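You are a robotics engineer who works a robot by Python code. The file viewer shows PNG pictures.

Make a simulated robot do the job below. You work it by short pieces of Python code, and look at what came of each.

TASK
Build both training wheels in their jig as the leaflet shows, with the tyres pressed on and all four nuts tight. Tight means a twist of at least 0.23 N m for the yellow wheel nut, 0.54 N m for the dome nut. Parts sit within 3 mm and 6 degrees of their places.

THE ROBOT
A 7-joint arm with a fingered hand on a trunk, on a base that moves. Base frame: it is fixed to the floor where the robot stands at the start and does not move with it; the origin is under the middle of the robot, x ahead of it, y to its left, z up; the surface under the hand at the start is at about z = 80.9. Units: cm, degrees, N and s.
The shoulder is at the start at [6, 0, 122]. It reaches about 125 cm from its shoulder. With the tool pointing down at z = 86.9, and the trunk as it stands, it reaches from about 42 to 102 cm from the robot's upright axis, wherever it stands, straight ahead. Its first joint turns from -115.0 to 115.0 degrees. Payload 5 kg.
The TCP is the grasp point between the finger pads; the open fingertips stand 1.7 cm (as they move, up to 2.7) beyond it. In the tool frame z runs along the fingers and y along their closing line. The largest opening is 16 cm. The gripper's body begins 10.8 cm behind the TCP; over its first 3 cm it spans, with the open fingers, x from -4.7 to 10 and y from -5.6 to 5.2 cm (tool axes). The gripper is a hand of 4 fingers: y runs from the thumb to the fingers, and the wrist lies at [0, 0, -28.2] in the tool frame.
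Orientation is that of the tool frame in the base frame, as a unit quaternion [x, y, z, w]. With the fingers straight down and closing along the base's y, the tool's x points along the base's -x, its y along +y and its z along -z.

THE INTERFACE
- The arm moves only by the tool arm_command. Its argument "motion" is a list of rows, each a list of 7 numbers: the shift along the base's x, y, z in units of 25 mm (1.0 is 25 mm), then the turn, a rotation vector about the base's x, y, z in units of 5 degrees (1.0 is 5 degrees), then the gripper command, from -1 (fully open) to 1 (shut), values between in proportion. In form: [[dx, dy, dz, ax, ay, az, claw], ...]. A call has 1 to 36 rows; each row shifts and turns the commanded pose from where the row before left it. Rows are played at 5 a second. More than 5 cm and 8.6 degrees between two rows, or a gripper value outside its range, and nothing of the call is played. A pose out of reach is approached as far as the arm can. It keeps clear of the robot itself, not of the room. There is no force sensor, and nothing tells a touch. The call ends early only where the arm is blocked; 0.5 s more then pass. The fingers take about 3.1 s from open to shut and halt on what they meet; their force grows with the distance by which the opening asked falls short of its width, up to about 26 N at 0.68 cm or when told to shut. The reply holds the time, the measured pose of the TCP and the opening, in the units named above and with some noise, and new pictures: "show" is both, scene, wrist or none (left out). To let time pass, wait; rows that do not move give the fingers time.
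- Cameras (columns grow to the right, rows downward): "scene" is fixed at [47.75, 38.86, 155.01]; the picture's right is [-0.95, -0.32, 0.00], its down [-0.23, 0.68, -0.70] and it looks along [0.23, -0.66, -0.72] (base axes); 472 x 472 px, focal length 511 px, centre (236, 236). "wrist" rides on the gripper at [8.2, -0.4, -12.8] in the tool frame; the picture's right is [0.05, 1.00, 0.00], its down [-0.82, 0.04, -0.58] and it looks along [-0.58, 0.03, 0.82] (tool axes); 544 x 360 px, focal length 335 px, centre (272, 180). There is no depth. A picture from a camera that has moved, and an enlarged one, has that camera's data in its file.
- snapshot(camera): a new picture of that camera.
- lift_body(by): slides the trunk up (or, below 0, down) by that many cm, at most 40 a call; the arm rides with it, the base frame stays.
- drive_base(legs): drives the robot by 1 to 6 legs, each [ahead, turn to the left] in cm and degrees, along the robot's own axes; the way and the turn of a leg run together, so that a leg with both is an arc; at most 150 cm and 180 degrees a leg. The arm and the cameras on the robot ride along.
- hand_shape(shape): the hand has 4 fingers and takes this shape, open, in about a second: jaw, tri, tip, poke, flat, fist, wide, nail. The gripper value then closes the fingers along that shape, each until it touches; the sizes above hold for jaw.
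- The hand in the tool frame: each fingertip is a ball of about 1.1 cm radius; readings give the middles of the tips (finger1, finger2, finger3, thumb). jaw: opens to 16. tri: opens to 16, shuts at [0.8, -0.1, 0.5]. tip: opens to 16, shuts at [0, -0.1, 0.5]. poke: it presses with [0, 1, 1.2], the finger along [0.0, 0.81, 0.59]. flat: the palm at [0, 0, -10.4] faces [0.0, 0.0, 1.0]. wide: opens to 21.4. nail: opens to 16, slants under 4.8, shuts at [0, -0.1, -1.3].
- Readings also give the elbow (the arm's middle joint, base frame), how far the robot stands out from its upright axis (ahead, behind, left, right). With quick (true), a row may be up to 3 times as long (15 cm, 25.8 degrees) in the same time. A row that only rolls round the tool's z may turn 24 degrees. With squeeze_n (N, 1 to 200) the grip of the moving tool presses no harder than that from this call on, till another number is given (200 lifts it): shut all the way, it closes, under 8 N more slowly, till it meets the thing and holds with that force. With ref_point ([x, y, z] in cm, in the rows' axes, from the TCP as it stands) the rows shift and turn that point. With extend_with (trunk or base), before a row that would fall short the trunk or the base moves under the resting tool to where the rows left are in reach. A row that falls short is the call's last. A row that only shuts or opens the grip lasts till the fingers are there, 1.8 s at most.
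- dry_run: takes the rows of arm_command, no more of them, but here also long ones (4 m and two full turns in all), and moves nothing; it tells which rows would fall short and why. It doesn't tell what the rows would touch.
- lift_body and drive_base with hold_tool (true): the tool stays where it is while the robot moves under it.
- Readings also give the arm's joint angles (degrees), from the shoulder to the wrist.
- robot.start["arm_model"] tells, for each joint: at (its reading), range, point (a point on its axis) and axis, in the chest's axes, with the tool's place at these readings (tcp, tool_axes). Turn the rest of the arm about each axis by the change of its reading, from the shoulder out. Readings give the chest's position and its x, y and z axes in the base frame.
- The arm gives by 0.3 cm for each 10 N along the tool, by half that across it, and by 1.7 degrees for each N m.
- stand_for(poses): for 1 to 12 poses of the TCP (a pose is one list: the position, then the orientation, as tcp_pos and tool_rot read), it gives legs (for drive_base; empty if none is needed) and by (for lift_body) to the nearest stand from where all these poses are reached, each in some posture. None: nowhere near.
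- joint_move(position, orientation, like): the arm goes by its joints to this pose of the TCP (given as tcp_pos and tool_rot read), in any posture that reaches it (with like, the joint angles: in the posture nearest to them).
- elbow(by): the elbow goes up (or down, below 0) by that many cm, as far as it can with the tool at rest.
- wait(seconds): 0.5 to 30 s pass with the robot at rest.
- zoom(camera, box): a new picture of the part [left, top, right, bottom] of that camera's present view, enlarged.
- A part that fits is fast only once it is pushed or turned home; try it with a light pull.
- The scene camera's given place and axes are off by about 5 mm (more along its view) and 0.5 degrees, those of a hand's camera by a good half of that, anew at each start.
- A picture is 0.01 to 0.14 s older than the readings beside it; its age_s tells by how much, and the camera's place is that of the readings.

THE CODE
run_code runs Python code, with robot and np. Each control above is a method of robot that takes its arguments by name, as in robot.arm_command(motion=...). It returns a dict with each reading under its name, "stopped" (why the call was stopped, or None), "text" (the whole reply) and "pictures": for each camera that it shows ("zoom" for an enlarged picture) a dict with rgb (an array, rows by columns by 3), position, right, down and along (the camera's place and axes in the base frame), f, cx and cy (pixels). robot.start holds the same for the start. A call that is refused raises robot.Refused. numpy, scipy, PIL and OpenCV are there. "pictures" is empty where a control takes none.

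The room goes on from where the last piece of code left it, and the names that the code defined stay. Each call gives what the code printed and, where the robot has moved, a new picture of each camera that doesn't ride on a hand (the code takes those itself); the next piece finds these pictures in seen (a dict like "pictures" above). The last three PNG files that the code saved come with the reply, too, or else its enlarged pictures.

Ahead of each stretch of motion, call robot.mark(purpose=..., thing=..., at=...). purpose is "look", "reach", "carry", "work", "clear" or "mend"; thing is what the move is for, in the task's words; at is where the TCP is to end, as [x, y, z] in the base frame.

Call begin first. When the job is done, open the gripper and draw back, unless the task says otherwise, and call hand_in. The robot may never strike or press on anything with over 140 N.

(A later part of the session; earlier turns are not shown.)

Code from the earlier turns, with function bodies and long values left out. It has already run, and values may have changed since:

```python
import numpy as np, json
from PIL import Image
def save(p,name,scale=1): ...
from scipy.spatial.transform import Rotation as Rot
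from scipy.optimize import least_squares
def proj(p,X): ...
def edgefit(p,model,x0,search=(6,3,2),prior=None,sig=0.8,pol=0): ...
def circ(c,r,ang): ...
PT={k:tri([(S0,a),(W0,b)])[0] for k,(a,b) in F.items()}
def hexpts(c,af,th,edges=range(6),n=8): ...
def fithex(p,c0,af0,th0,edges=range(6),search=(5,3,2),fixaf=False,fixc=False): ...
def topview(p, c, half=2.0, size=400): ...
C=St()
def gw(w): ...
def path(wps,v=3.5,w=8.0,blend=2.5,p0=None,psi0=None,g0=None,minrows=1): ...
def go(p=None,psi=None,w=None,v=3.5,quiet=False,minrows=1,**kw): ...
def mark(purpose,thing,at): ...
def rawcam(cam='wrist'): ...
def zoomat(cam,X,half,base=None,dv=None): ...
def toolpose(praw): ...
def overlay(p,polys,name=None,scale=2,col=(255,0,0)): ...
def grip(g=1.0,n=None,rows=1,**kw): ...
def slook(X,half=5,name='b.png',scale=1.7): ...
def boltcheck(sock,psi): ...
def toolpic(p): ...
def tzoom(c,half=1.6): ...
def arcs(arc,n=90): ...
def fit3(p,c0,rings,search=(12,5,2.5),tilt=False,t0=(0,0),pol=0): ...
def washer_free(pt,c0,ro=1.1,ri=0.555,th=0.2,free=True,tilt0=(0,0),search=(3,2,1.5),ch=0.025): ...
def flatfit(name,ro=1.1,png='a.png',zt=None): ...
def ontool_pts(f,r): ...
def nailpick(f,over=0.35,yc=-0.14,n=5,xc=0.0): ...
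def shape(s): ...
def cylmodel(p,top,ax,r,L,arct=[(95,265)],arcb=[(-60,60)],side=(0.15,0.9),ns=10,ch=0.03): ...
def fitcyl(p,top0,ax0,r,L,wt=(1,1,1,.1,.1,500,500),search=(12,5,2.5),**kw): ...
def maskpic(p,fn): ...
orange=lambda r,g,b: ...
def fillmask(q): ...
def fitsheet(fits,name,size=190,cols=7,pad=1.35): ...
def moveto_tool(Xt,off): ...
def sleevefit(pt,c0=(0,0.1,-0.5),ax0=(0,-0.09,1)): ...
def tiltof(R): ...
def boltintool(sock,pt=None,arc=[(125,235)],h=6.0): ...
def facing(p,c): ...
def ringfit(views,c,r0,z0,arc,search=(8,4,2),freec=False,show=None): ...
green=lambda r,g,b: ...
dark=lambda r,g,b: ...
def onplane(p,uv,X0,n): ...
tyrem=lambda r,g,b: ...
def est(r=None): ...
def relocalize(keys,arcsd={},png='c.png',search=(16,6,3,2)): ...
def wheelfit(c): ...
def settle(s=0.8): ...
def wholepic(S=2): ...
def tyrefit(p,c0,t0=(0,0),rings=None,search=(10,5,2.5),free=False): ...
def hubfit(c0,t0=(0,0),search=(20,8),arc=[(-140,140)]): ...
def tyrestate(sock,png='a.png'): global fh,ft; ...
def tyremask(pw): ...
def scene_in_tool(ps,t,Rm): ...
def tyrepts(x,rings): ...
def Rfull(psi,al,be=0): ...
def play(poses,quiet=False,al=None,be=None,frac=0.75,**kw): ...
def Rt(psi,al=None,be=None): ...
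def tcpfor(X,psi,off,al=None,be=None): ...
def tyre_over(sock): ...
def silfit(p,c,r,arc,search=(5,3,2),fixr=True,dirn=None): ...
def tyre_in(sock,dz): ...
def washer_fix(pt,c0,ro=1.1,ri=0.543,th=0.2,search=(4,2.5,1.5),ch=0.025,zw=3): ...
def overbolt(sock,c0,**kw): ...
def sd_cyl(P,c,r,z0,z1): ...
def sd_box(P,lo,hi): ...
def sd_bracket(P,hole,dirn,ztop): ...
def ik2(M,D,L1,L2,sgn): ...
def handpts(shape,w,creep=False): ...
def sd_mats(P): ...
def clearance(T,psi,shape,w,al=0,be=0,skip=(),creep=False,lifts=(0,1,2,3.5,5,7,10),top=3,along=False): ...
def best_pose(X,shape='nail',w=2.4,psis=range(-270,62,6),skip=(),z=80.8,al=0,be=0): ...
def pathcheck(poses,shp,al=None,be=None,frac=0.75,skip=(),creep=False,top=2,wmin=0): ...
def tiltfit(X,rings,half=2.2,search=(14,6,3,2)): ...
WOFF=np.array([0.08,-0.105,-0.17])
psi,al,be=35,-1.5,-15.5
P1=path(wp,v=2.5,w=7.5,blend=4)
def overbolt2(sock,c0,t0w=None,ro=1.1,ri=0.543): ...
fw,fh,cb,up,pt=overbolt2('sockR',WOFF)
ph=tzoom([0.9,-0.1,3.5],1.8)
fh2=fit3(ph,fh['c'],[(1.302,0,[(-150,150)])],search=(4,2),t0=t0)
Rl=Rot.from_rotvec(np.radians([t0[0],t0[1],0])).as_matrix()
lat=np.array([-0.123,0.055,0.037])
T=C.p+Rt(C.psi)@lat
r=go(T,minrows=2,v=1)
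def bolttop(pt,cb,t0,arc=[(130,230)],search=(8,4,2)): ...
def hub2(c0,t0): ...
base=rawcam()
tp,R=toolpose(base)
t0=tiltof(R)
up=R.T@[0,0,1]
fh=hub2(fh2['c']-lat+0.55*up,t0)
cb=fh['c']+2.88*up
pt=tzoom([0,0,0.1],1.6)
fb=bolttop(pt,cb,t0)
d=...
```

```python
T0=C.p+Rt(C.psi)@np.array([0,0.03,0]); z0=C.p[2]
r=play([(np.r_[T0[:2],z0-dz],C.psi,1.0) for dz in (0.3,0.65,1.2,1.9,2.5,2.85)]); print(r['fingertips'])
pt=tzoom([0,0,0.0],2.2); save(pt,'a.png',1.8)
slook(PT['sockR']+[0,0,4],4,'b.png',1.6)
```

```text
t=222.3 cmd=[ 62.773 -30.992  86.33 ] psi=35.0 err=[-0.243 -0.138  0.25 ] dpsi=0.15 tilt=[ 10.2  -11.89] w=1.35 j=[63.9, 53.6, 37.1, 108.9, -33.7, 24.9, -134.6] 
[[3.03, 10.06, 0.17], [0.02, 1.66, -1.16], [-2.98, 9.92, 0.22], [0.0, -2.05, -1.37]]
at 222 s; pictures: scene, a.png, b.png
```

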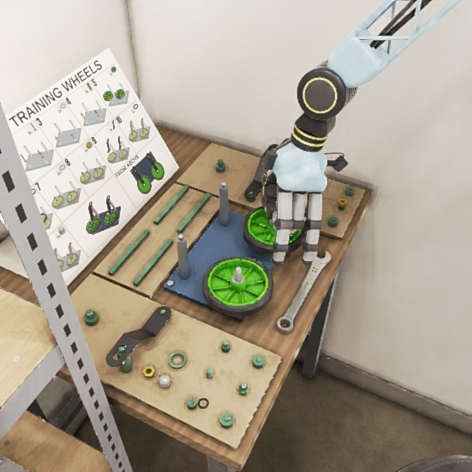

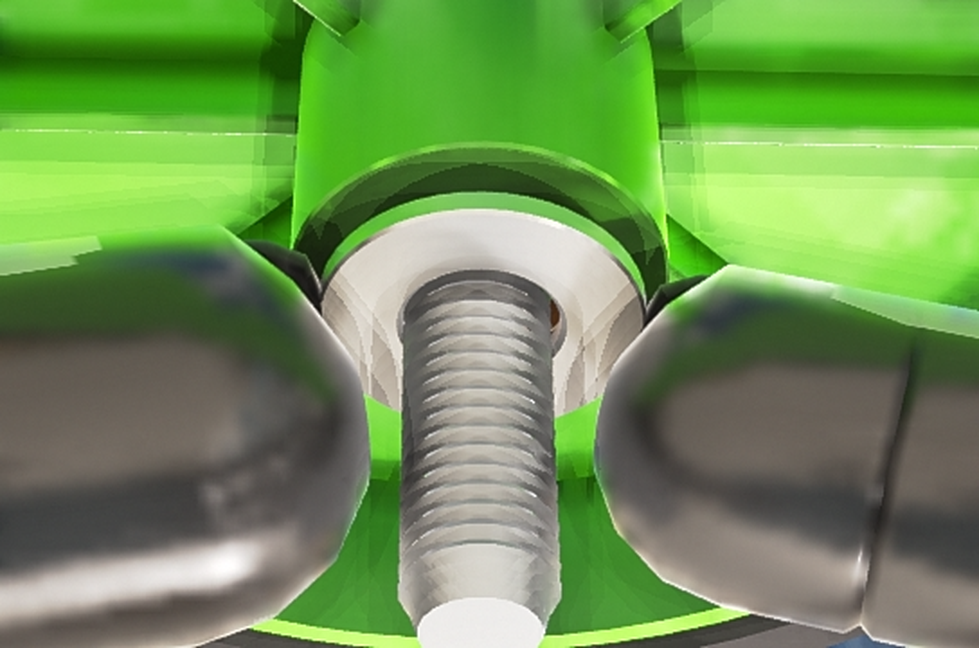

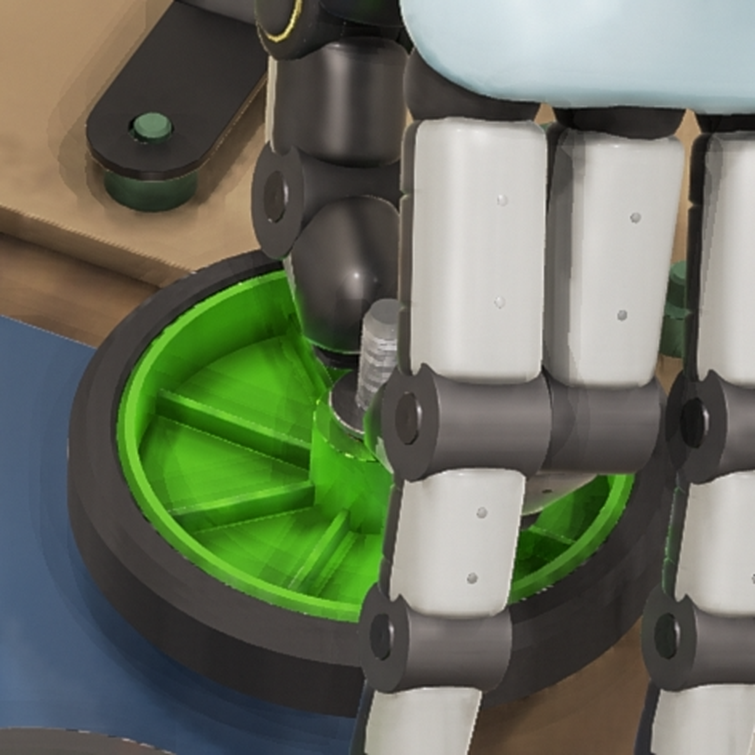

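```python
p=zoomat('scene',PT['yR'],2.5)
best=None
for th in range(0,60,10):
    f=fithex(p,PT['yR'],1.7,th,search=(10,5,2),fixaf=True)
    print(th,f['c'],round(f['th']%60,1),round(f['rms'],2))
    if best is None or f['rms']<best['rms']: best=f
fitsheet([('y',best)],'a.png',600,pad=2.4)
Image.fromarray(topview(p,best['c'],2,500)).save('b.png')
```

```text
0 [ 51.466 -46.005  82.9  ] 25.1 0.31
10 [ 51.488 -46.026  82.9  ] 37.8 0.48
20 [ 51.473 -45.986  82.9  ] 22.0 0.18
30 [ 51.477 -45.952  82.9  ] 28.7 0.35
40 [ 51.456 -45.982  82.9  ] 16.3 0.3
50 [ 51.467 -45.994  82.9  ] 19.9 0.24
at 222 s; pictures: a.png, b.png
```

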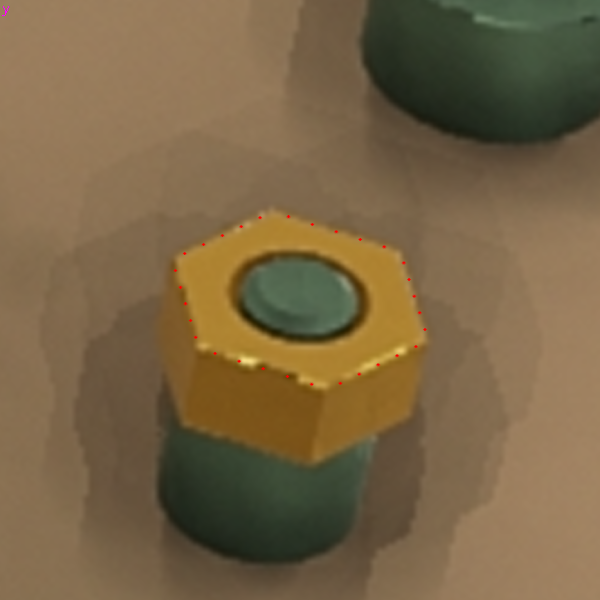

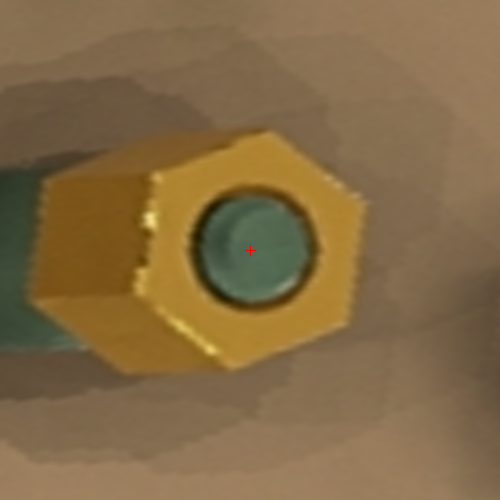

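```python
PT['yR']=np.array([51.48,-45.99,82.9])
for psi in (52,-8,-68,-128):
    for w in (3.2,0.0):
        T=PT['yR']+[0,0,-0.4+0.5]
        print(psi,w,clearance(T,psi,'jaw',w,0,0,skip=('yR',),top=4))
print(robot.start['arm_model'])
```

```text
52 3.2 [(-0.19, 'pgR3', 'outer'), (1.11, 'wall', 'cam'), (1.48, 'slpR', 'thumb'), (2.1, 'kR', 'thumb')]
52 0.0 [(0.28, 'pgR3', 'outer'), (1.11, 'wall', 'cam'), (1.87, 'pgR2', 'outer'), (2.14, 'slpR', 'thumb')]
-8 3.2 [(-0.08, 'pgR2', 'thumb'), (0.38, 'pgR3', 'mid'), (1.66, 'pgR1', 'outer'), (2.3, 'slpR', 'outer')]
-8 0.0 [(1.05, 'pgR2', 'thumb'), (1.48, 'slpR', 'outer'), (1.53, 'pgR3', 'mid'), (2.45, 'pgR1', 'outer')]
-68 3.2 [(-0.26, 'pgR3', 'outer'), (-0.05, 'slpR', 'outer'), (2.13, 'pgR1', 'outer'), (2.27, 'pgR2', 'thumb')]
-68 0.0 [(0.3, 'pgR3', 'outer'), (1.1, 'slpR', 'outer'), (1.9, 'pgR2', 'outer'), (2.81, 'kR', 'outer')]
-128 3.2 [(-0.56, 'pgR2', 'outer'), (-0.07, 'slpR', 'outer'), (2.18, 'kR', 'outer'), (2.67, 'pgR3', 'thumb')]
-128 0.0 [(-0.08, 'pgR2', 'outer'), (1.08, 'slpR', 'outer'), (2.16, 'pgR3', 'outer'), (3.03, 'pgR1', 'outer')]
{'at': [47.15, 18.89, 24.53, 109.71, -9.64, 53.38, -108.01], 'range': [[-112.0, 112.0], [-18.0, 155.0], [-147.0, 147.0], [2.0, 147.0], [-164.0, 164.0], [-115.0, 115.0], [-172.0, 172.0]], 'point': [[5.99, 0.0, -9.99], [5.99, 0.01, 0.01], [9.29, -3.55, 14.18], [20.82, -13.35, 45.97], [34.27, -18.48, 40.59], [58.19, -26.26, 21.91], [58.19, -26.26, 14.91]], 'axis': [[0.0001, 0.0, -1.0], [0.7332, 0.68, 0.0], [0.2201, -0.2373, 0.9462], [0.3999, 0.9067, 0.1344], [0.7634, -0.2483, -0.5963], [0.3093, 0.951, 0.0], [0.0001, -0.0001, -1.0]], 'slides': [False, False, False, False, False, False, False], 'tcp': [58.2, -26.27, -6.27], 'tool_axes': [[-1.0, 0.0001, -0.0001], [0.0001, 1.0, -0.0001], [0.0001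, -0.0001, -1.0]]}
at 222 s; pictures: none, as the robot has not moved
```

```python
mark('clear','flat washer (right, step 7)',[60,-34.5,94.5])
r=play([(C.p.copy(),C.psi,gw(2.6))]); print(r['fingertips'])
pt=tzoom([0,0,0.0],2.2); save(pt,'a.png',1.5)
wp=[(np.r_[C.p[:2],93.0],C.psi,C.g),([59.5,-35,95],15,C.g)]
P1=path(wp,v=3.0,blend=2.5)
# keep the lean until the bolt is left behind
n=len(P1); r=play(P1,al=0,be=-4,frac=1.0)
slook(PT['sockR']+[0,0,4],4,'b.png',1.6)
```

```text
t=223.8 cmd=[ 62.773 -30.992  86.33 ] psi=35.0 err=[-0.243 -0.138  0.26 ] dpsi=0.15 tilt=[ 10.17 -11.79] w=2.58 j=[63.8, 53.6, 37.1, 108.9, -33.7, 24.9, -134.5] 
[[3.06, 12.22, -1.24], [0.02, 2.43, -1.01], [-2.99, 12.4, -1.39], [-0.03, -2.64, -1.43]]
t=225.5 cmd=[ 59.5 -35.   95. ] psi=15.0 err=[-0.03 -0.25  0.24] dpsi=-0.17 tilt=[ 1.1  -4.01] w=2.59 j=[57.6, 41.0, 29.6, 109.4, -28.7, 34.2, -115.8]
at 225 s; pictures: scene, a.png, b.png
```

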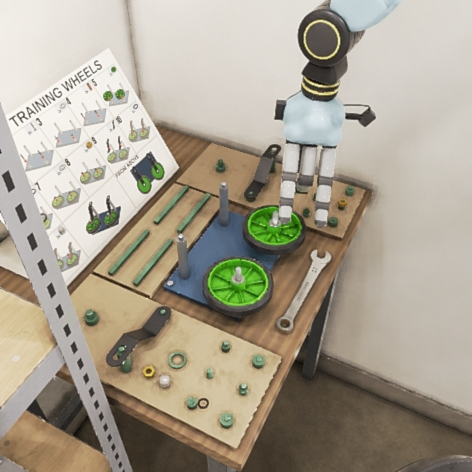

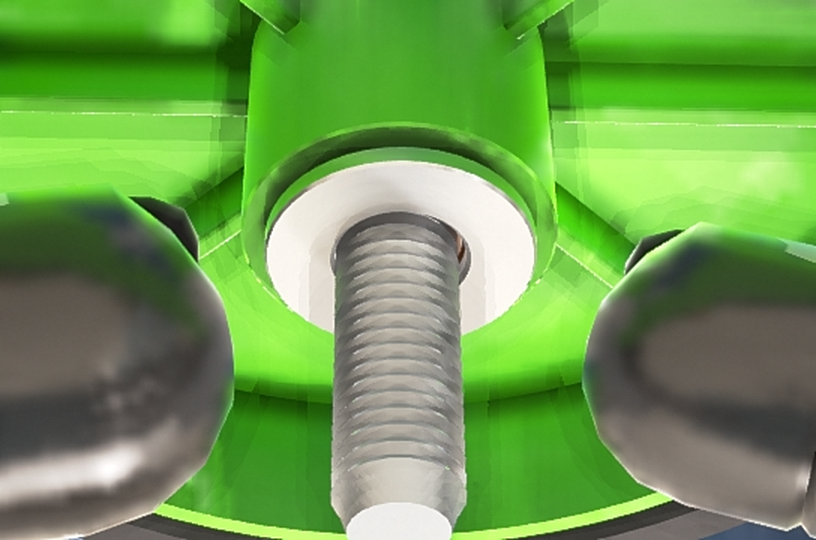

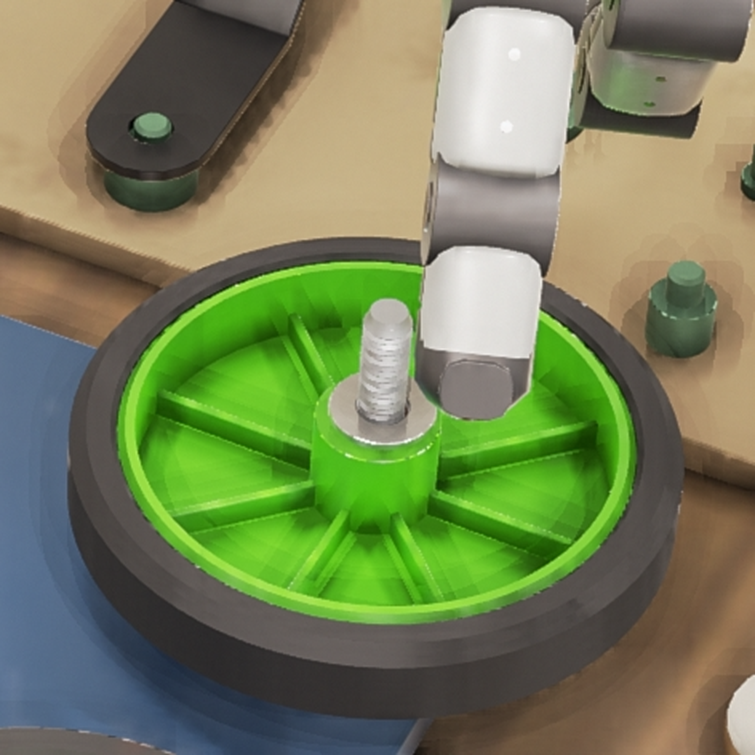

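```python
Ty=PT['yR']+[0,0,0.1]
mark('reach','yellow wheel nut (right)',Ty)
shape('jaw')
psi=-8
wp=[(Ty+[0,0.6,9],psi,gw(2.7)),(Ty+[0,0,2.6],psi,gw(2.7))]
P1=[(q,a,gw(2.7)) for q,a,g in path(wp,v=1.75,blend=4)]
print(len(P1))
r=play(P1,al=0,be=0,frac=0.5,squeeze_n=200); print(r['fingertips']); est()
p=wholepic(1); save(p,'c.png',2)
```

```text
13
t=229.5 cmd=[ 51.48 -45.99  85.6 ] psi=-8.0 err=[-0.09 -0.24  0.  ] dpsi=0.09 tilt=[-0.02 -0.23] w=2.57 j=[59.4, 49.0, 18.1, 105.2, -27.9, 30.1, -104.9] 
[[3.0, 2.22, 0.63], [-0.04, 2.19, 0.53], [-3.05, 2.16, 0.56], [0.03, -2.43, 0.38]]
reading [-0.09 -0.24  0.  ] cam [-0.022 -0.209  0.025] fk [-0.078 -0.199  0.181]
at 229 s; pictures: scene, c.png
```

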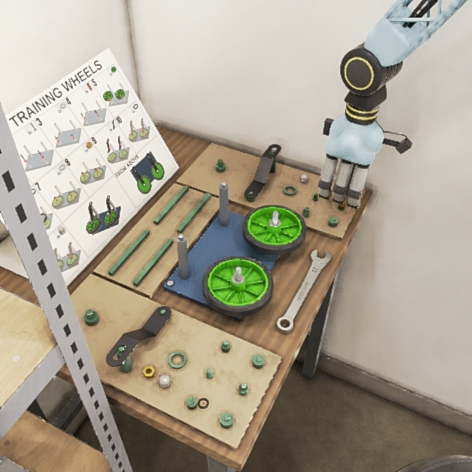

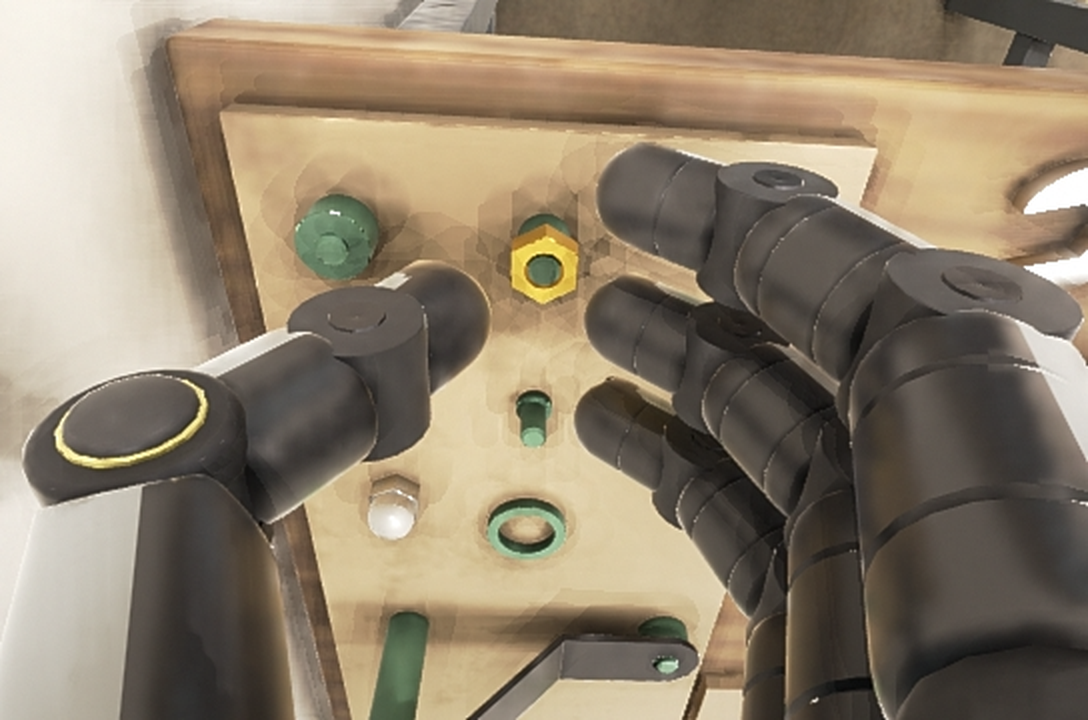

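```python
def hexmodel(x,af,top=range(6),bot=(),h=0.8,vert=(),hole=None,n=8,ch=0.0):
    Rm=Rot.from_rotvec(np.radians([x[4],x[5],0])).as_matrix(); As=[];Bs=[]
    A,B=hexpts([0,0,ch],af,x[3],top,n) if len(top) else (np.zeros((0,3)),np.zeros((0,3))); As.append(A);Bs.append(B)
    if len(bot): A,B=hexpts([0,0,h-ch],af,x[3],bot,n); As.append(A);Bs.append(B)
    for i in vert:
        a=np.radians(x[3]+60*i+30); q=np.array([np.cos(a),np.sin(a),0])*af/np.sqrt(3)
        A=np.array([q+[0,0,h*s] for s in np.linspace(.2,.8,5)]); As.append(A); Bs.append(A+[0,0,.01])
    if hole: As.append(circ([0,0,0],hole[0],arcs(hole[1]))); Bs.append(circ([0,0,0],hole[0],arcs(hole[1])+.01))
    return np.vstack(As)@Rm.T+x[:3],np.vstack(Bs)@Rm.T+x[:3]
def nutfit(pt,c0,th0,t0=(0,0),af=1.7,search=(10,5,2.5),tw=5.0,zw=0.5,thw=0.02,**kw):
    x0=np.r_[c0,th0,t0]
    x,rms,e=edgefit(pt,lambda x:hexmodel(x,af,**kw),x0,search,prior=lambda x:(x-x0)*[.3,.3,zw,thw,tw,tw])
    print('nut',x.round(3),'rms',round(rms,2))
    return dict(c=x[:3],th=x[3],tilt=x[4:],x=x,rms=rms,uv=proj(pt,x[:3])[0],poly=proj(pt,hexmodel(x,af,**kw)[0]),p=pt)
base=rawcam(); tp,R=toolpose(base); c0=R.T@(PT['yR']-tp); print(c0)
pt=tzoom(c0,1.6)
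fn=nutfit(pt,c0,30,tiltof(R),search=(25,12,5,2.5))
print(tp+R@fn['c'])
fitsheet([('n',fn)],'a.png',700,pad=1.9)
```

```text
[0.008 0.213 2.724]
nut [-0.03   0.117  2.751 30.382 -0.082  0.006] rms 0.18
[ 51.505 -46.09   82.873]
at 229 s; pictures: a.png
```

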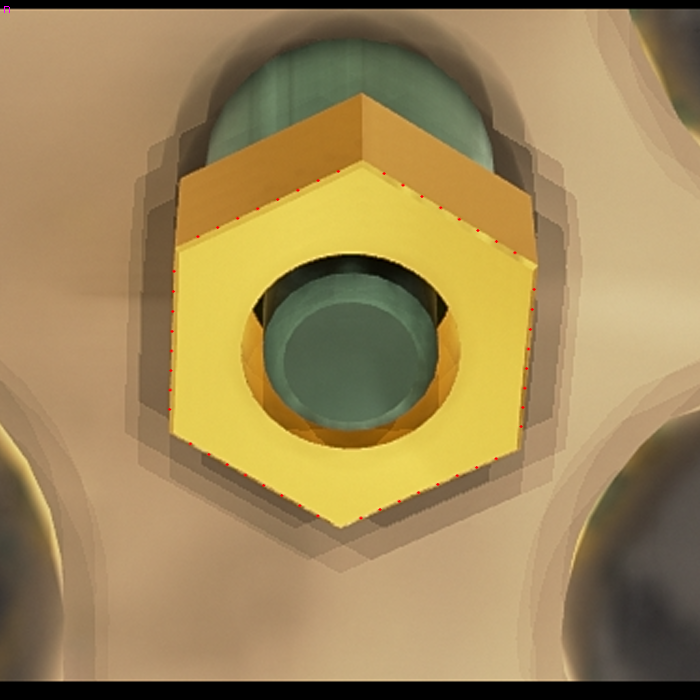

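```python
for h in (0.8,0.84):
    f2=nutfit(pt,fn['c'],fn['th'],fn['tilt'],search=(5,2.5),bot=(0,5),h=h,hole=(0.52,[(0,360)]))
T=moveto_tool(fn['c'],[0,-0.07,0.12])
r=go(T,v=1.3,minrows=3); print(r['fingertips'])
pt=tzoom([0,0,0.3],1.9); fn=nutfit(pt,[0,-0.07,0.12],30,(0,0),search=(20,10,5,2.5))
fitsheet([('n',fn)],'a.png',700,pad=1.9)
```

```text
nut [-0.054  0.121  2.768 30.197 -0.083  0.04 ] rms 0.22
nut [-0.092  0.122  2.84  29.974 -0.075 -0.617] rms 0.31
t=230.7 cmd=[ 51.536 -45.809  82.969] psi=-8.0 err=[-0.006 -0.111 -0.069] dpsi=0.09 tilt=[-0.02 -0.23] w=2.59 j=[58.3, 51.2, 16.8, 104.9, -28.8, 28.0, -103.9] 
[[2.95, 2.4, 0.64], [0.0, 2.36, 0.68], [-3.08, 2.36, 0.73], [0.02, -2.64, 0.4]]
nut [-0.205 -0.078  0.403 30.26  -0.023 -0.065] rms 0.17
at 231 s; pictures: scene, a.png
```

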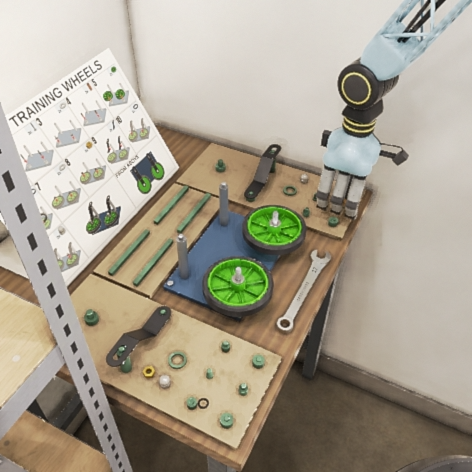

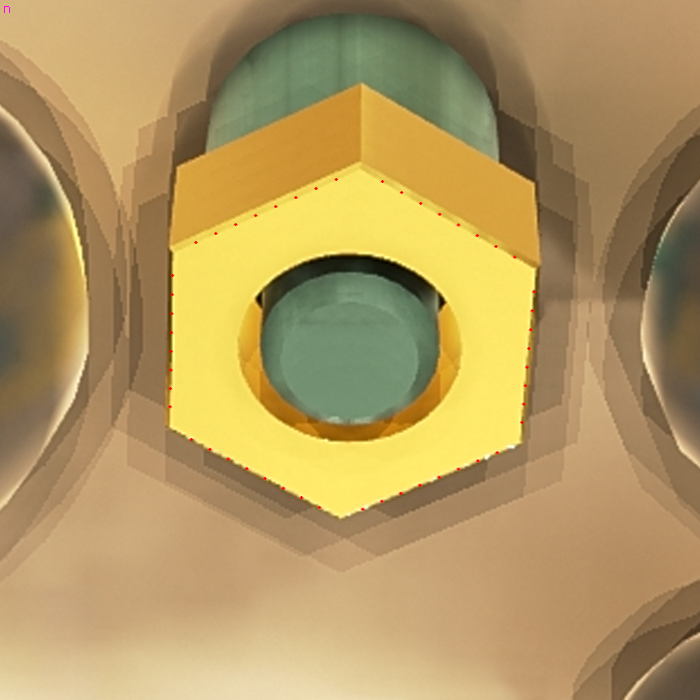

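```python
r=grip(1.0,14); 
pt=tzoom([0,0,0.3],1.9)
SIL=dict(top=(1,2,3,4),bot=(0,5),h=0.8,hole=(0.52,[(0,360)]))
fn=nutfit(pt,[-0.03,-0.075,0.12],30,(0,0),search=(8,4,2.5),zw=30,tw=0.1,**SIL)
fitsheet([('n',fn)],'a.png',700,pad=1.9)
```

```text
t=232.0 cmd=[ 51.536 -45.809  82.969] psi=-8.0 err=[ 0.004 -0.131 -0.059] dpsi=0.09 tilt=[-0.02 -0.23] w=0.78 j=[58.3, 51.2, 16.8, 104.9, -28.8, 28.0, -103.9] 
  tips [[3.0, 0.79, 0.49], [-0.01, 1.83, 0.68], [-3.05, 0.78, 0.55], [0.0, -1.91, 0.42]]
nut [-0.111 -0.044  0.232 30.393  0.385  0.387] rms 0.2
at 232 s; pictures: scene, a.png
```

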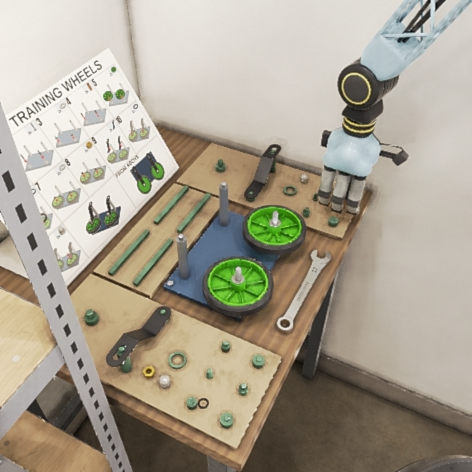

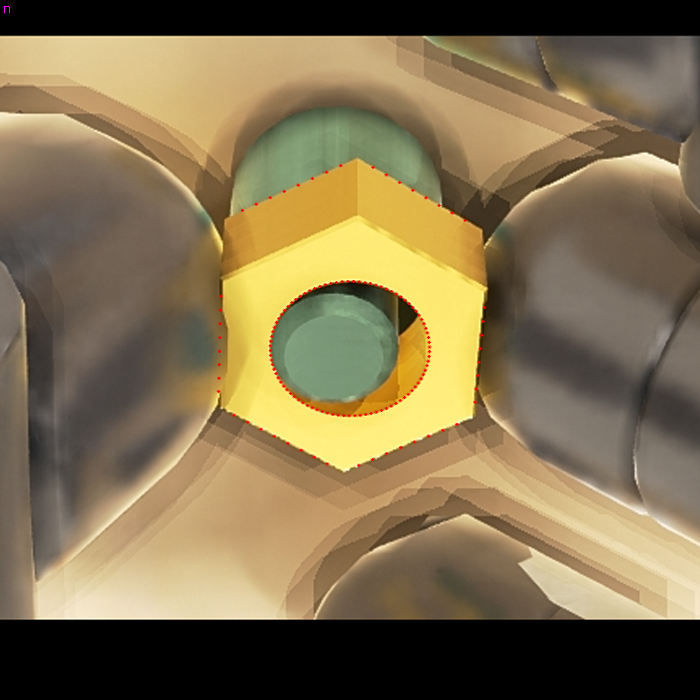

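```python
NOFF=np.array([-0.05,-0.04,0.15]); psi=60
Tb=tcpfor(np.r_[PT['sockR'][:2],89.02+0.8+0.55],psi,NOFF,0,0); print(Tb)
mark('carry','yellow wheel nut (right)',Tb-[0,0,1])
p0=C.p.copy()
P1=[(p0+[0,0,0.5],C.psi,1.0),(p0+[0,0,1.4],C.psi,1.0)]+path([(p0+[0.5,0.8,9.5],5,1.0),(Tb+[0,0,3],psi-3,1.0),(Tb,psi,1.0)],v=3,w=8,blend=4,p0=p0+[0,0,1.4])
out=[clearance(q,a,'jaw',1.7,0,0,skip=('yR',),lifts=(0,),top=1)[0] for q,a,g in P1]; print(out)
r=play(P1); print(r['fingertips']); est()
pt=tzoom([0,0,0.6],2.0); save(pt,'b.png',1.8)
fn=nutfit(pt,NOFF,30,(0,0),search=(10,5,2.5),zw=30,tw=0.1,top=(0,2,3,5),bot=(0,5),hole=(0.52,[(0,360)]))
fitsheet([('n',fn)],'a.png',700,pad=1.9)
```

```text
[ 62.62  -31.318  90.52 ]
[(0.9, 'pgR2', 'thumb'), (1.54, 'pgR2', 'thumb'), (2.69, 'pgR3', 'mid'), (3.85, 'wall', 'thumb'), (4.79, 'wall', 'thumb'), (6.67, 'wall', 'thumb'), (5.84, 'wheelR', 'outer'), (5.43, 'wheelR', 'outer'), (3.75, 'wheelR', 'outer'), (2.73, 'wheelR', 'outer'), (2.67, 'wheelR', 'outer'), (2.62, 'wheelR', 'mid'), (0.99, 'wheelR', 'mid'), (0.26, 'wheelR', 'mid')]
t=235.3 cmd=[ 62.62  -31.318  90.52 ] psi=60.0 err=[ 0.03  -0.052  0.01 ] dpsi=-0.10 tilt=[-0.06  0.1 ] w=0.62 j=[54.8, 48.5, 34.5, 105.9, -42.2, 39.3, -145.1] 
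[[2.98, 0.35, 0.25], [-0.04, 1.91, 0.67], [-3.04, 0.3, 0.4], [0.02, -1.57, 0.35]]
reading [ 0.03  -0.052  0.01 ] cam [ 0.223 -0.037  0.116] fk [0.009 0.037 0.2  ]
nut [  0.103   0.033   0.073  14.556 -16.767  -7.108] rms 0.58
at 235 s; pictures: scene, b.png, a.png
```

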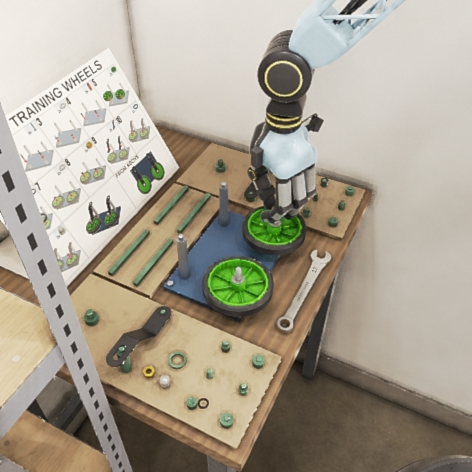

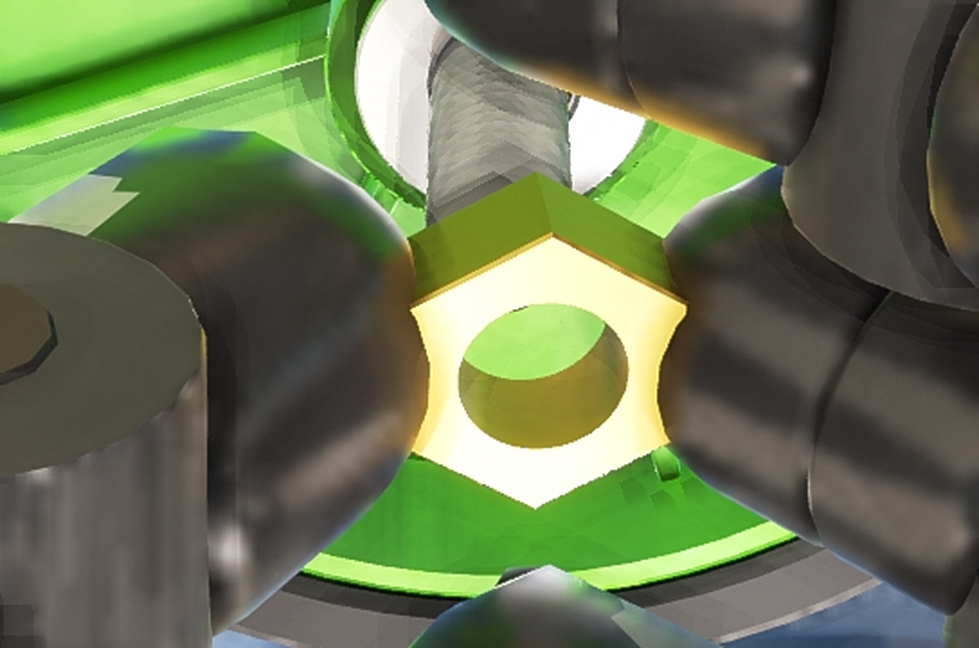

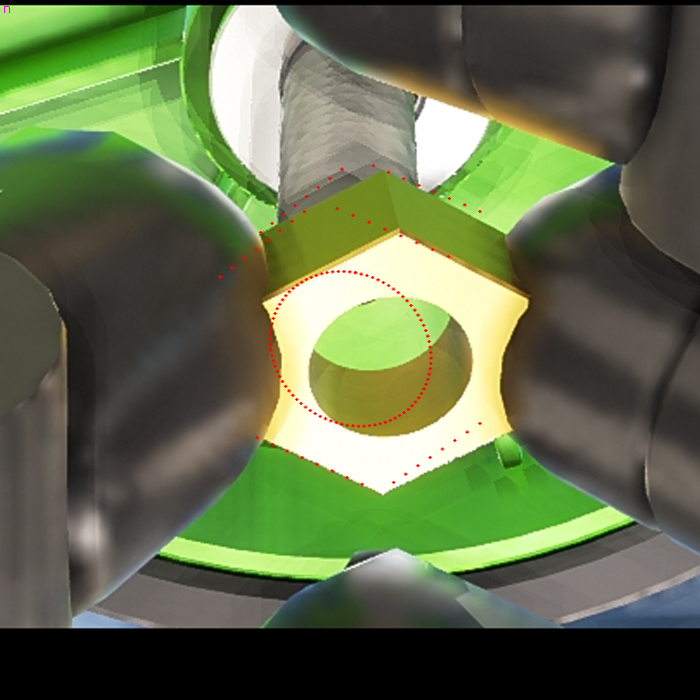

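```python
def manual_nut(pt,pts,sc,x0,af=1.7,h=0.8):
    # pts: list of (corner index, level 0 top/1 bottom, u, v) in a picture scaled by sc
    def res(x):
        Rm=Rot.from_rotvec(np.radians([x[4],x[5],0])).as_matrix(); out=[]
        for i,l,u,v in pts:
            a=np.radians(x[3]+60*i-30); q=np.array([np.cos(a)*af/np.sqrt(3),np.sin(a)*af/np.sqrt(3),h*l])
            out+=list(proj(pt,Rm@q+x[:3])[0]-np.array([u,v])/sc)
        return np.r_[out,(x[2]-x0[2])*10]
    o=least_squares(res,x0); print(o.x.round(2),np.abs(o.fun).max()); return o.x
x=manual_nut(pt,[(0,0,553,235),(0,1,538,172),(1,0,688,303),(5,0,411,307),(3,0,535,510),(4,0,412,455),(2,0,668,442)],1.8,[0,0.28,0.1,30,0,0])
fn=nutfit(pt,x[:3],x[3],x[4:],search=(4,2.5),zw=15,tw=0.05,top=(0,2,3,5),bot=(0,5),vert=(5,),hole=(0.52,[(0,360)]))
base=rawcam(); tp,R=toolpose(base); t0=tiltof(R); up=R.T@[0,0,1]
c0=R.T@(PT['sockR']+[0,0,3.1]-tp); ph=tzoom(c0,2.0); overlay(ph,[circ(c0,1.302,arcs([(0,360)])),circ(c0+[0,0,-.3],1.1,arcs([(0,360)]))],'b.png',1.8); print(c0)
fitsheet([('n',fn)],'a.png',700,pad=1.5)
```

```text
[-0.19  0.32  0.34 30.52  8.38 -2.19] 3.7895813865574723
nut [-0.11   0.301  0.213 30.014  6.277  0.622] rms 0.24
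[0.022 0.169 4.498]
at 235 s; pictures: b.png, a.png
```

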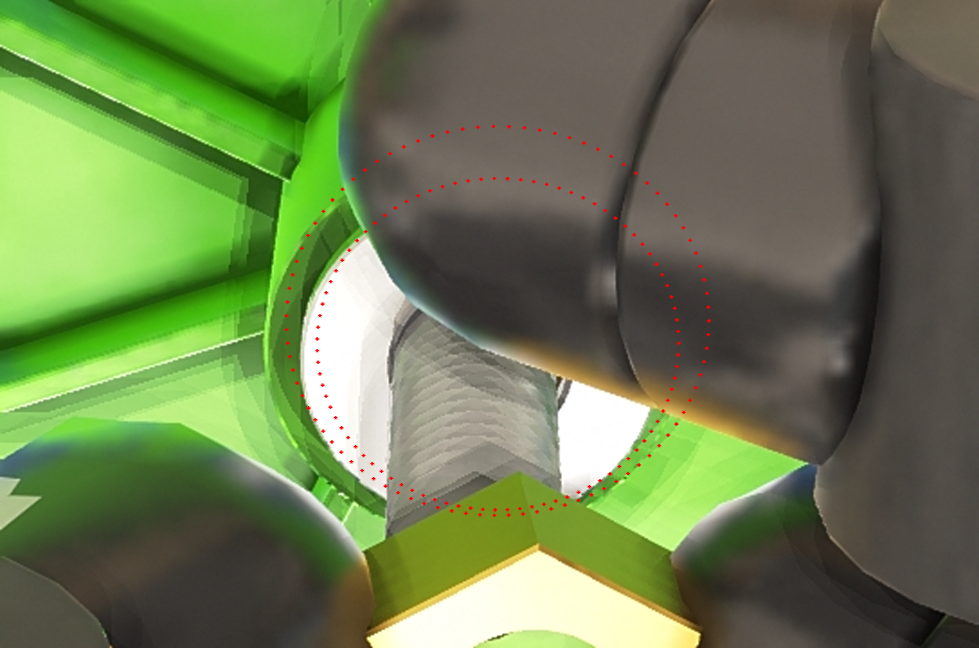

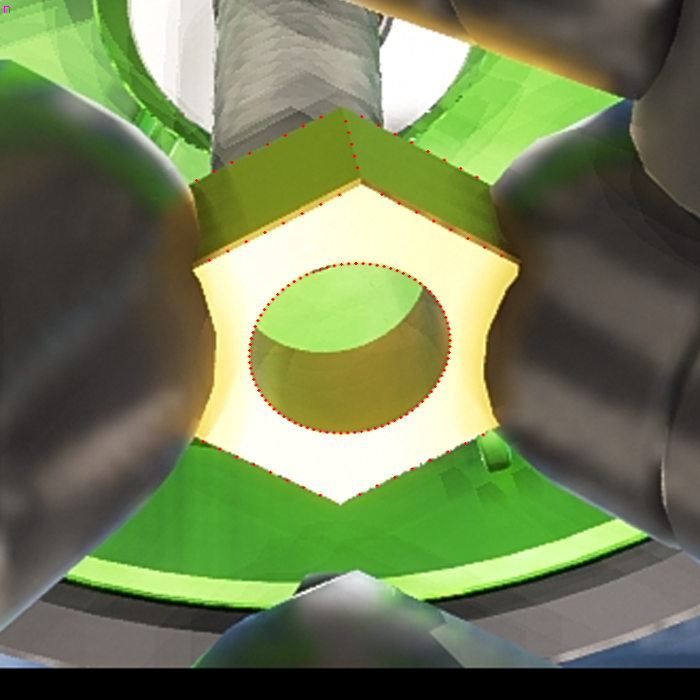

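```python
def hexmodel2(x,af=1.7,top=(0,2,3,5),bot=(0,5),h=0.8,vert=(5,),hole=(0.52,[(0,360)]),holeb=(0.52,[(130,230)])):
    A,B=hexmodel(x,af,top,bot,h,vert,hole,ch=0.015)
    if holeb:
        Rm=Rot.from_rotvec(np.radians([x[4],x[5],0])).as_matrix()
        A=np.vstack([A,circ([0,0,h],holeb[0],arcs(holeb[1]))@Rm.T+x[:3]]); B=np.vstack([B,circ([0,0,h],holeb[0],arcs(holeb[1])+.01)@Rm.T+x[:3]])
    return A,B
def nutfit2(pt,x0,search=(4,2.5),zw=15,tw=0.05,**kw):
    x0=np.array(x0,float)
    x,rms,e=edgefit(pt,lambda x:hexmodel2(x,**kw),x0,search,prior=lambda x:(x-x0)*[.3,.3,zw,.02,tw,tw])
    Rm=Rot.from_rotvec(np.radians([x[4],x[5],0])).as_matrix(); b=x[:3]+Rm[:,2]*kw.get('h',0.8)
    print('nut',x.round(3),'bottom',b,'rms',round(rms,2))
    return dict(c=x[:3],b=b,axis=Rm[:,2],th=x[3],tilt=x[4:],x=x,rms=rms,uv=proj(pt,x[:3])[0],poly=proj(pt,hexmodel2(x,**kw)[0]),p=pt)
pt=tzoom([0,0.3,0.5],1.4)
for h in (0.78,0.8,0.84):
    fn=nutfit2(pt,fn['x'],h=h,zw=3)
fn=nutfit2(pt,fn['x'],h=0.8,zw=3)
fh=fit3(ph,c0+[-0.05,-0.14,0],[(1.302,0,[(215,300),(115,140)]),(1.1,-0.28,[(205,290),(110,150)])],search=(8,4,2),t0=t0); fh['mag']=1; print(fh['c'],fh['rms'])
fitsheet([('n',fn),('h',fh)],'a.png',600,pad=1.3)
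```

```text
nut [-0.047  0.297  0.12  29.88   6.573  0.419] bottom [-0.041  0.208  0.895] rms 0.14
nut [-0.069  0.298  0.156 29.778  6.427 -0.243] bottom [-0.072  0.209  0.951] rms 0.13
nut [-0.125  0.303  0.245 29.545  6.184 -1.412] bottom [-0.145  0.212  1.08 ] rms 0.27
nut [-0.07   0.298  0.158 29.862  6.445 -0.25 ] bottom [-0.073  0.209  0.953] rms 0.12
[-0.083  0.064  4.487] 0.28888439041301306
at 235 s; pictures: a.png
```

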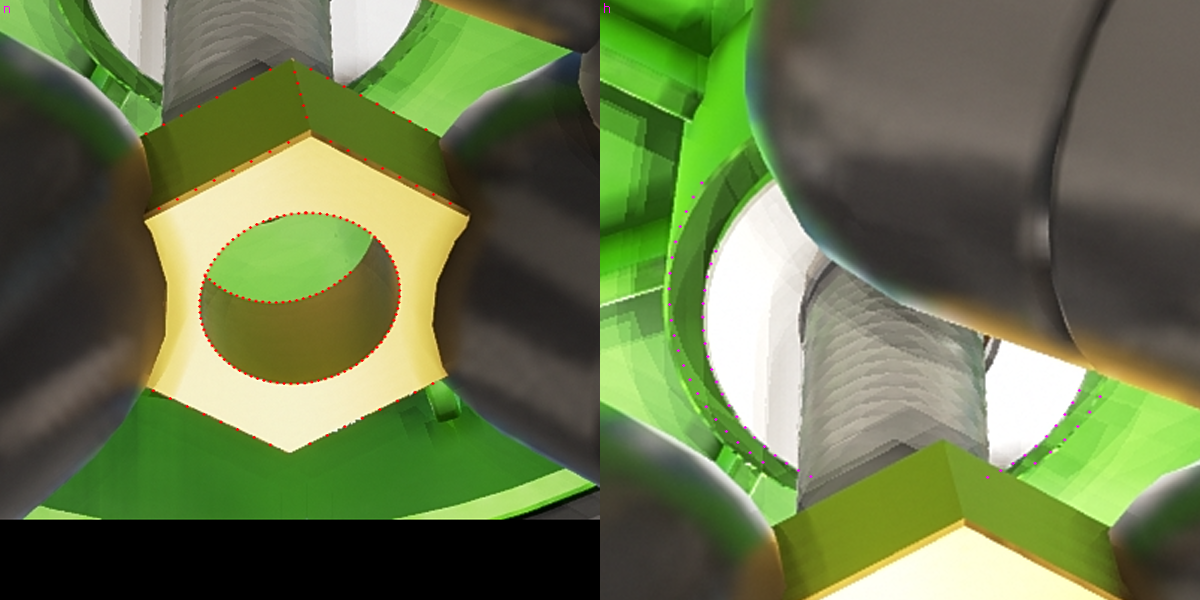

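```python
Bc=C.p+Rt(C.psi)@np.array([-0.08,0.025,1.6]); print(Bc)
al=-6.4; T=Bc+[0,0,0.22]-Rt(60,al,0)@fn['b']
r=play(path([(T,60,1.0)],minrows=3),al=al,be=0,frac=1.0); print(r['fingertips'])
def nutoverbolt(sock,x0,h=0.8,png='a.png'):
    base=rawcam(); tp,R=toolpose(base); t0=tiltof(R); up=R.T@[0,0,1]
    pt=tzoom([0,0.2,0.7],1.6); fn=nutfit2(pt,x0,h=h,zw=10,holeb=None)
    cb0=R.T@(np.r_[PT[sock][:2],89.02]-tp); print('bolt top by readings',cb0,'level tilt',np.round(t0,1))
    return fn,pt,cb0,t0,up
fn,pt,cb0,t0,up=nutoverbolt('sockR',fn['x'])
Rl=Rot.from_rotvec(np.radians([t0[0],t0[1],0])).as_matrix()
ce=fn['b']-0.22*up
overlay(pt,[circ([0,0,0],0.38,arcs([(0,360)]))@Rl.T+ce]+[np.array([[0,s*0.5,z] for z in np.linspace(.4,2.5,20)])@Rl.T+ce for s in (-1,1)],'b.png',1.8)
```

```text
[ 62.639 -31.236  88.92 ]
t=236.2 cmd=[ 62.874 -31.456  90.063] psi=60.0 err=[-0.114 -0.044  0.157] dpsi=-0.04 tilt=[3.16 5.52] w=0.61 j=[54.9, 52.1, 36.1, 100.2, -38.6, 48.1, -149.2] 
[[2.98, 0.35, 0.25], [-0.04, 1.91, 0.67], [-2.98, 0.34, 0.29], [-0.01, -1.61, 0.41]]
nut [-0.065  0.279  0.168 30.014  5.343  0.199] bottom [-0.062  0.205  0.964] rms 0.14
bolt top by readings [-0.007  0.239  1.217] level tilt [ 6.4 -0.1]
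at 236 s; pictures: scene, b.png
```

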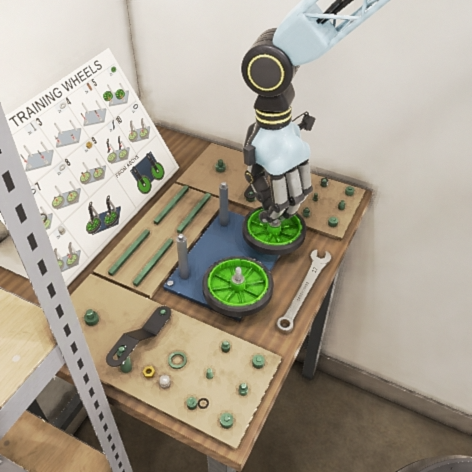

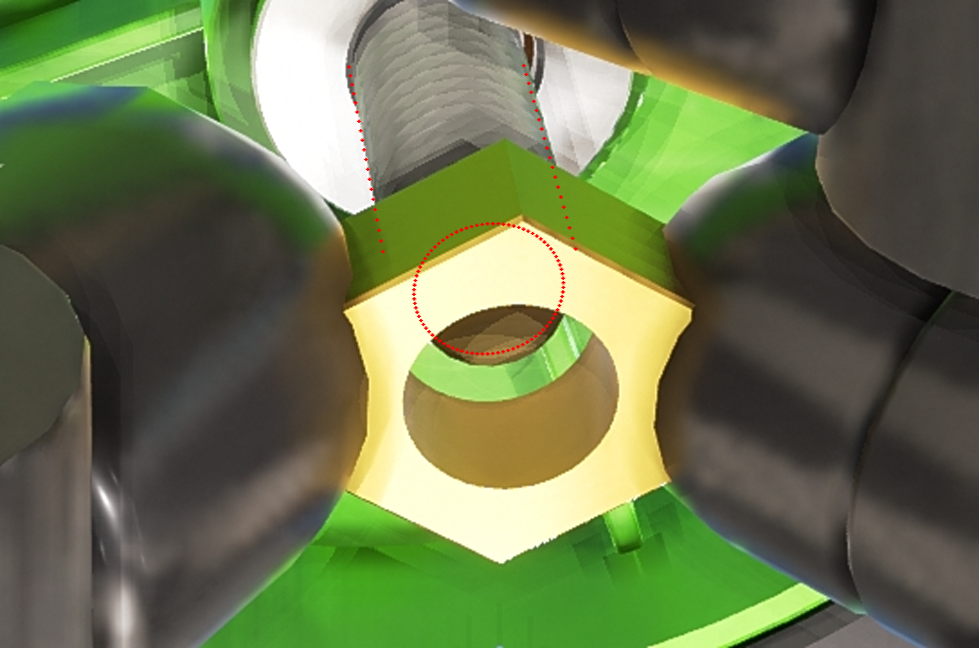

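```python
T=C.p+Rt(C.psi)@np.array([-0.03,0,0]); z0=C.p[2]
r=play([(np.r_[T[:2],z0-dz],C.psi,1.0) for dz in (0.2,0.42,0.6)]); print(r['fingertips']); est()
fn,pt,cb0,t0,up=nutoverbolt('sockR',fn['x'])
fb=bolttop(pt,fn['b']+0.38*up,t0,arc=[(120,240)]); d=fb['c']-fn['b']; print('bolt top rel',d)
overlay(pt,[circ([0,0,0],0.38,arcs([(0,360)]))@Rl.T+fn['b']+0.38*up],'b.png',1.8)
```

```text
t=237.1 cmd=[ 62.889 -31.43   89.463] psi=60.0 err=[-0.039  0.02   0.117] dpsi=-0.04 tilt=[3.16 5.52] w=0.6 j=[54.7, 52.6, 35.8, 100.2, -39.0, 47.6, -149.0] 
[[2.98, 0.35, 0.25], [-0.04, 1.91, 0.67], [-2.98, 0.34, 0.29], [-0.01, -1.61, 0.41]]
reading [-0.039  0.02   0.117] cam [0.07  0.091 0.123] fk [-0.049 -0.018  0.167]
nut [-0.067  0.282  0.181 29.517  5.098 -1.49 ] bottom [-0.088  0.211  0.977] rms 0.16
bolt top by readings [0.099 0.198 0.593] level tilt [ 6.4 -0.1]
bolt top rel [-0.02   0.059 -0.376]
at 237 s; pictures: scene, b.png
```

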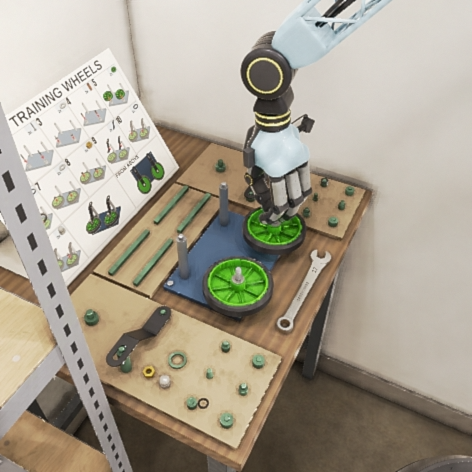

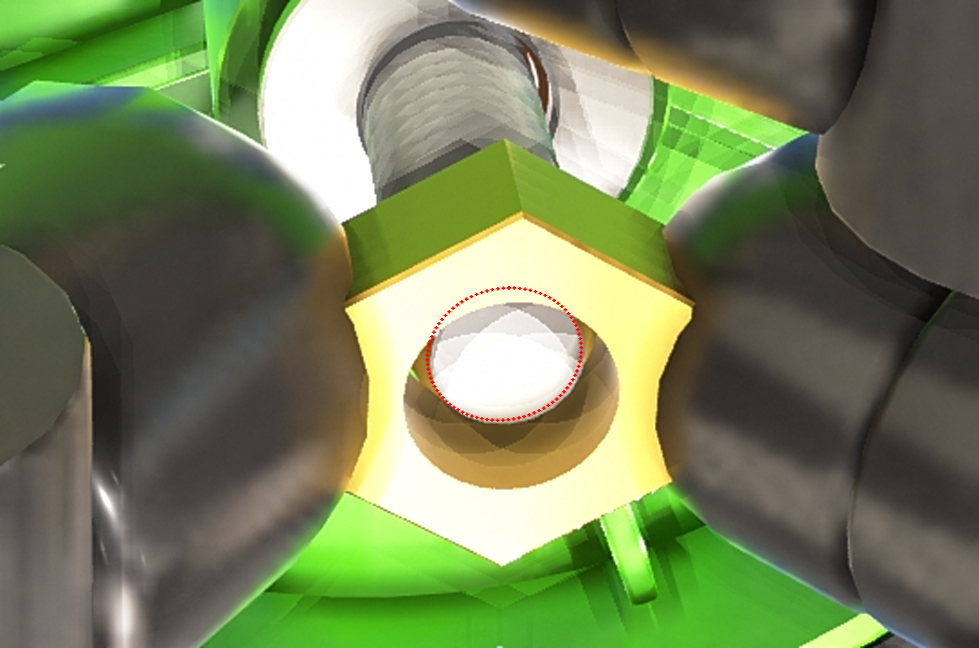

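```python
def turn(psi1,dz,off,step=8.0,g=None,ease=True,lead=0.0,**kw):
    g=C.g if g is None else g; off=np.array(off,float); A=C.p+Rt(C.psi)@off; d=psi1-C.psi
    n=max(1,int(np.ceil(abs(d)/step))); 
    if ease and n>=3:
        n+=1; wt=np.ones(n); wt[0]=0.55; wt[-1]=0.45
    else: wt=np.ones(n)
    ts=np.cumsum(wt)/wt.sum()
    return play([(A+[0,0,dz*t+lead*min(1,(k+1)/2)]-Rt(C.psi+d*t)@off,C.psi+d*t,g) for k,t in enumerate(ts)],**kw)
mark('work','yellow wheel nut (right)',np.r_[PT['sockR'][:2],87.5])
off=np.array([-0.07,0.24,0.6])
r=turn(-60,-0.05,off,lead=-0.15); print(r['fingertips']); est()
fn,pt,cb0,t0,up=nutoverbolt('sockR',fn['x'])
fb=bolttop(pt,fn['b']+0.45*up,t0,arc=[(100,260)],search=(16,8,4,2)); d=fb['c']-fn['b']; print('bolt top rel',d)
overlay(pt,[circ([0,0,0],0.38,arcs([(0,360)]))@Rl.T+fb['c']],'b.png',1.8)
```

```text
t=240.8 cmd=[ 62.36  -31.309  89.263] psi=-60.0 err=[-0.13  -0.151  0.167] dpsi=0.14 tilt=[ 3.38 -5.38] w=0.61 j=[39.9, 43.3, 10.6, 108.6, -3.5, 25.7, -59.4] 
[[2.98, 0.35, 0.25], [-0.04, 1.77, 0.68], [-2.98, 0.34, 0.29], [-0.01, -1.61, 0.41]]
reading [-0.13  -0.151  0.167] cam [ 0.    -0.089  0.118] fk [-0.005 -0.031  0.244]
nut [-0.043  0.238  0.142 29.859  4.568 -1.488] bottom [-0.064  0.175  0.939] rms 0.17
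bolt top by readings [-0.073  0.286  0.396] level tilt [ 6.4 -0.1]
bolt top rel [-0.098  0.048 -0.447]
at 241 s; pictures: scene, b.png
```

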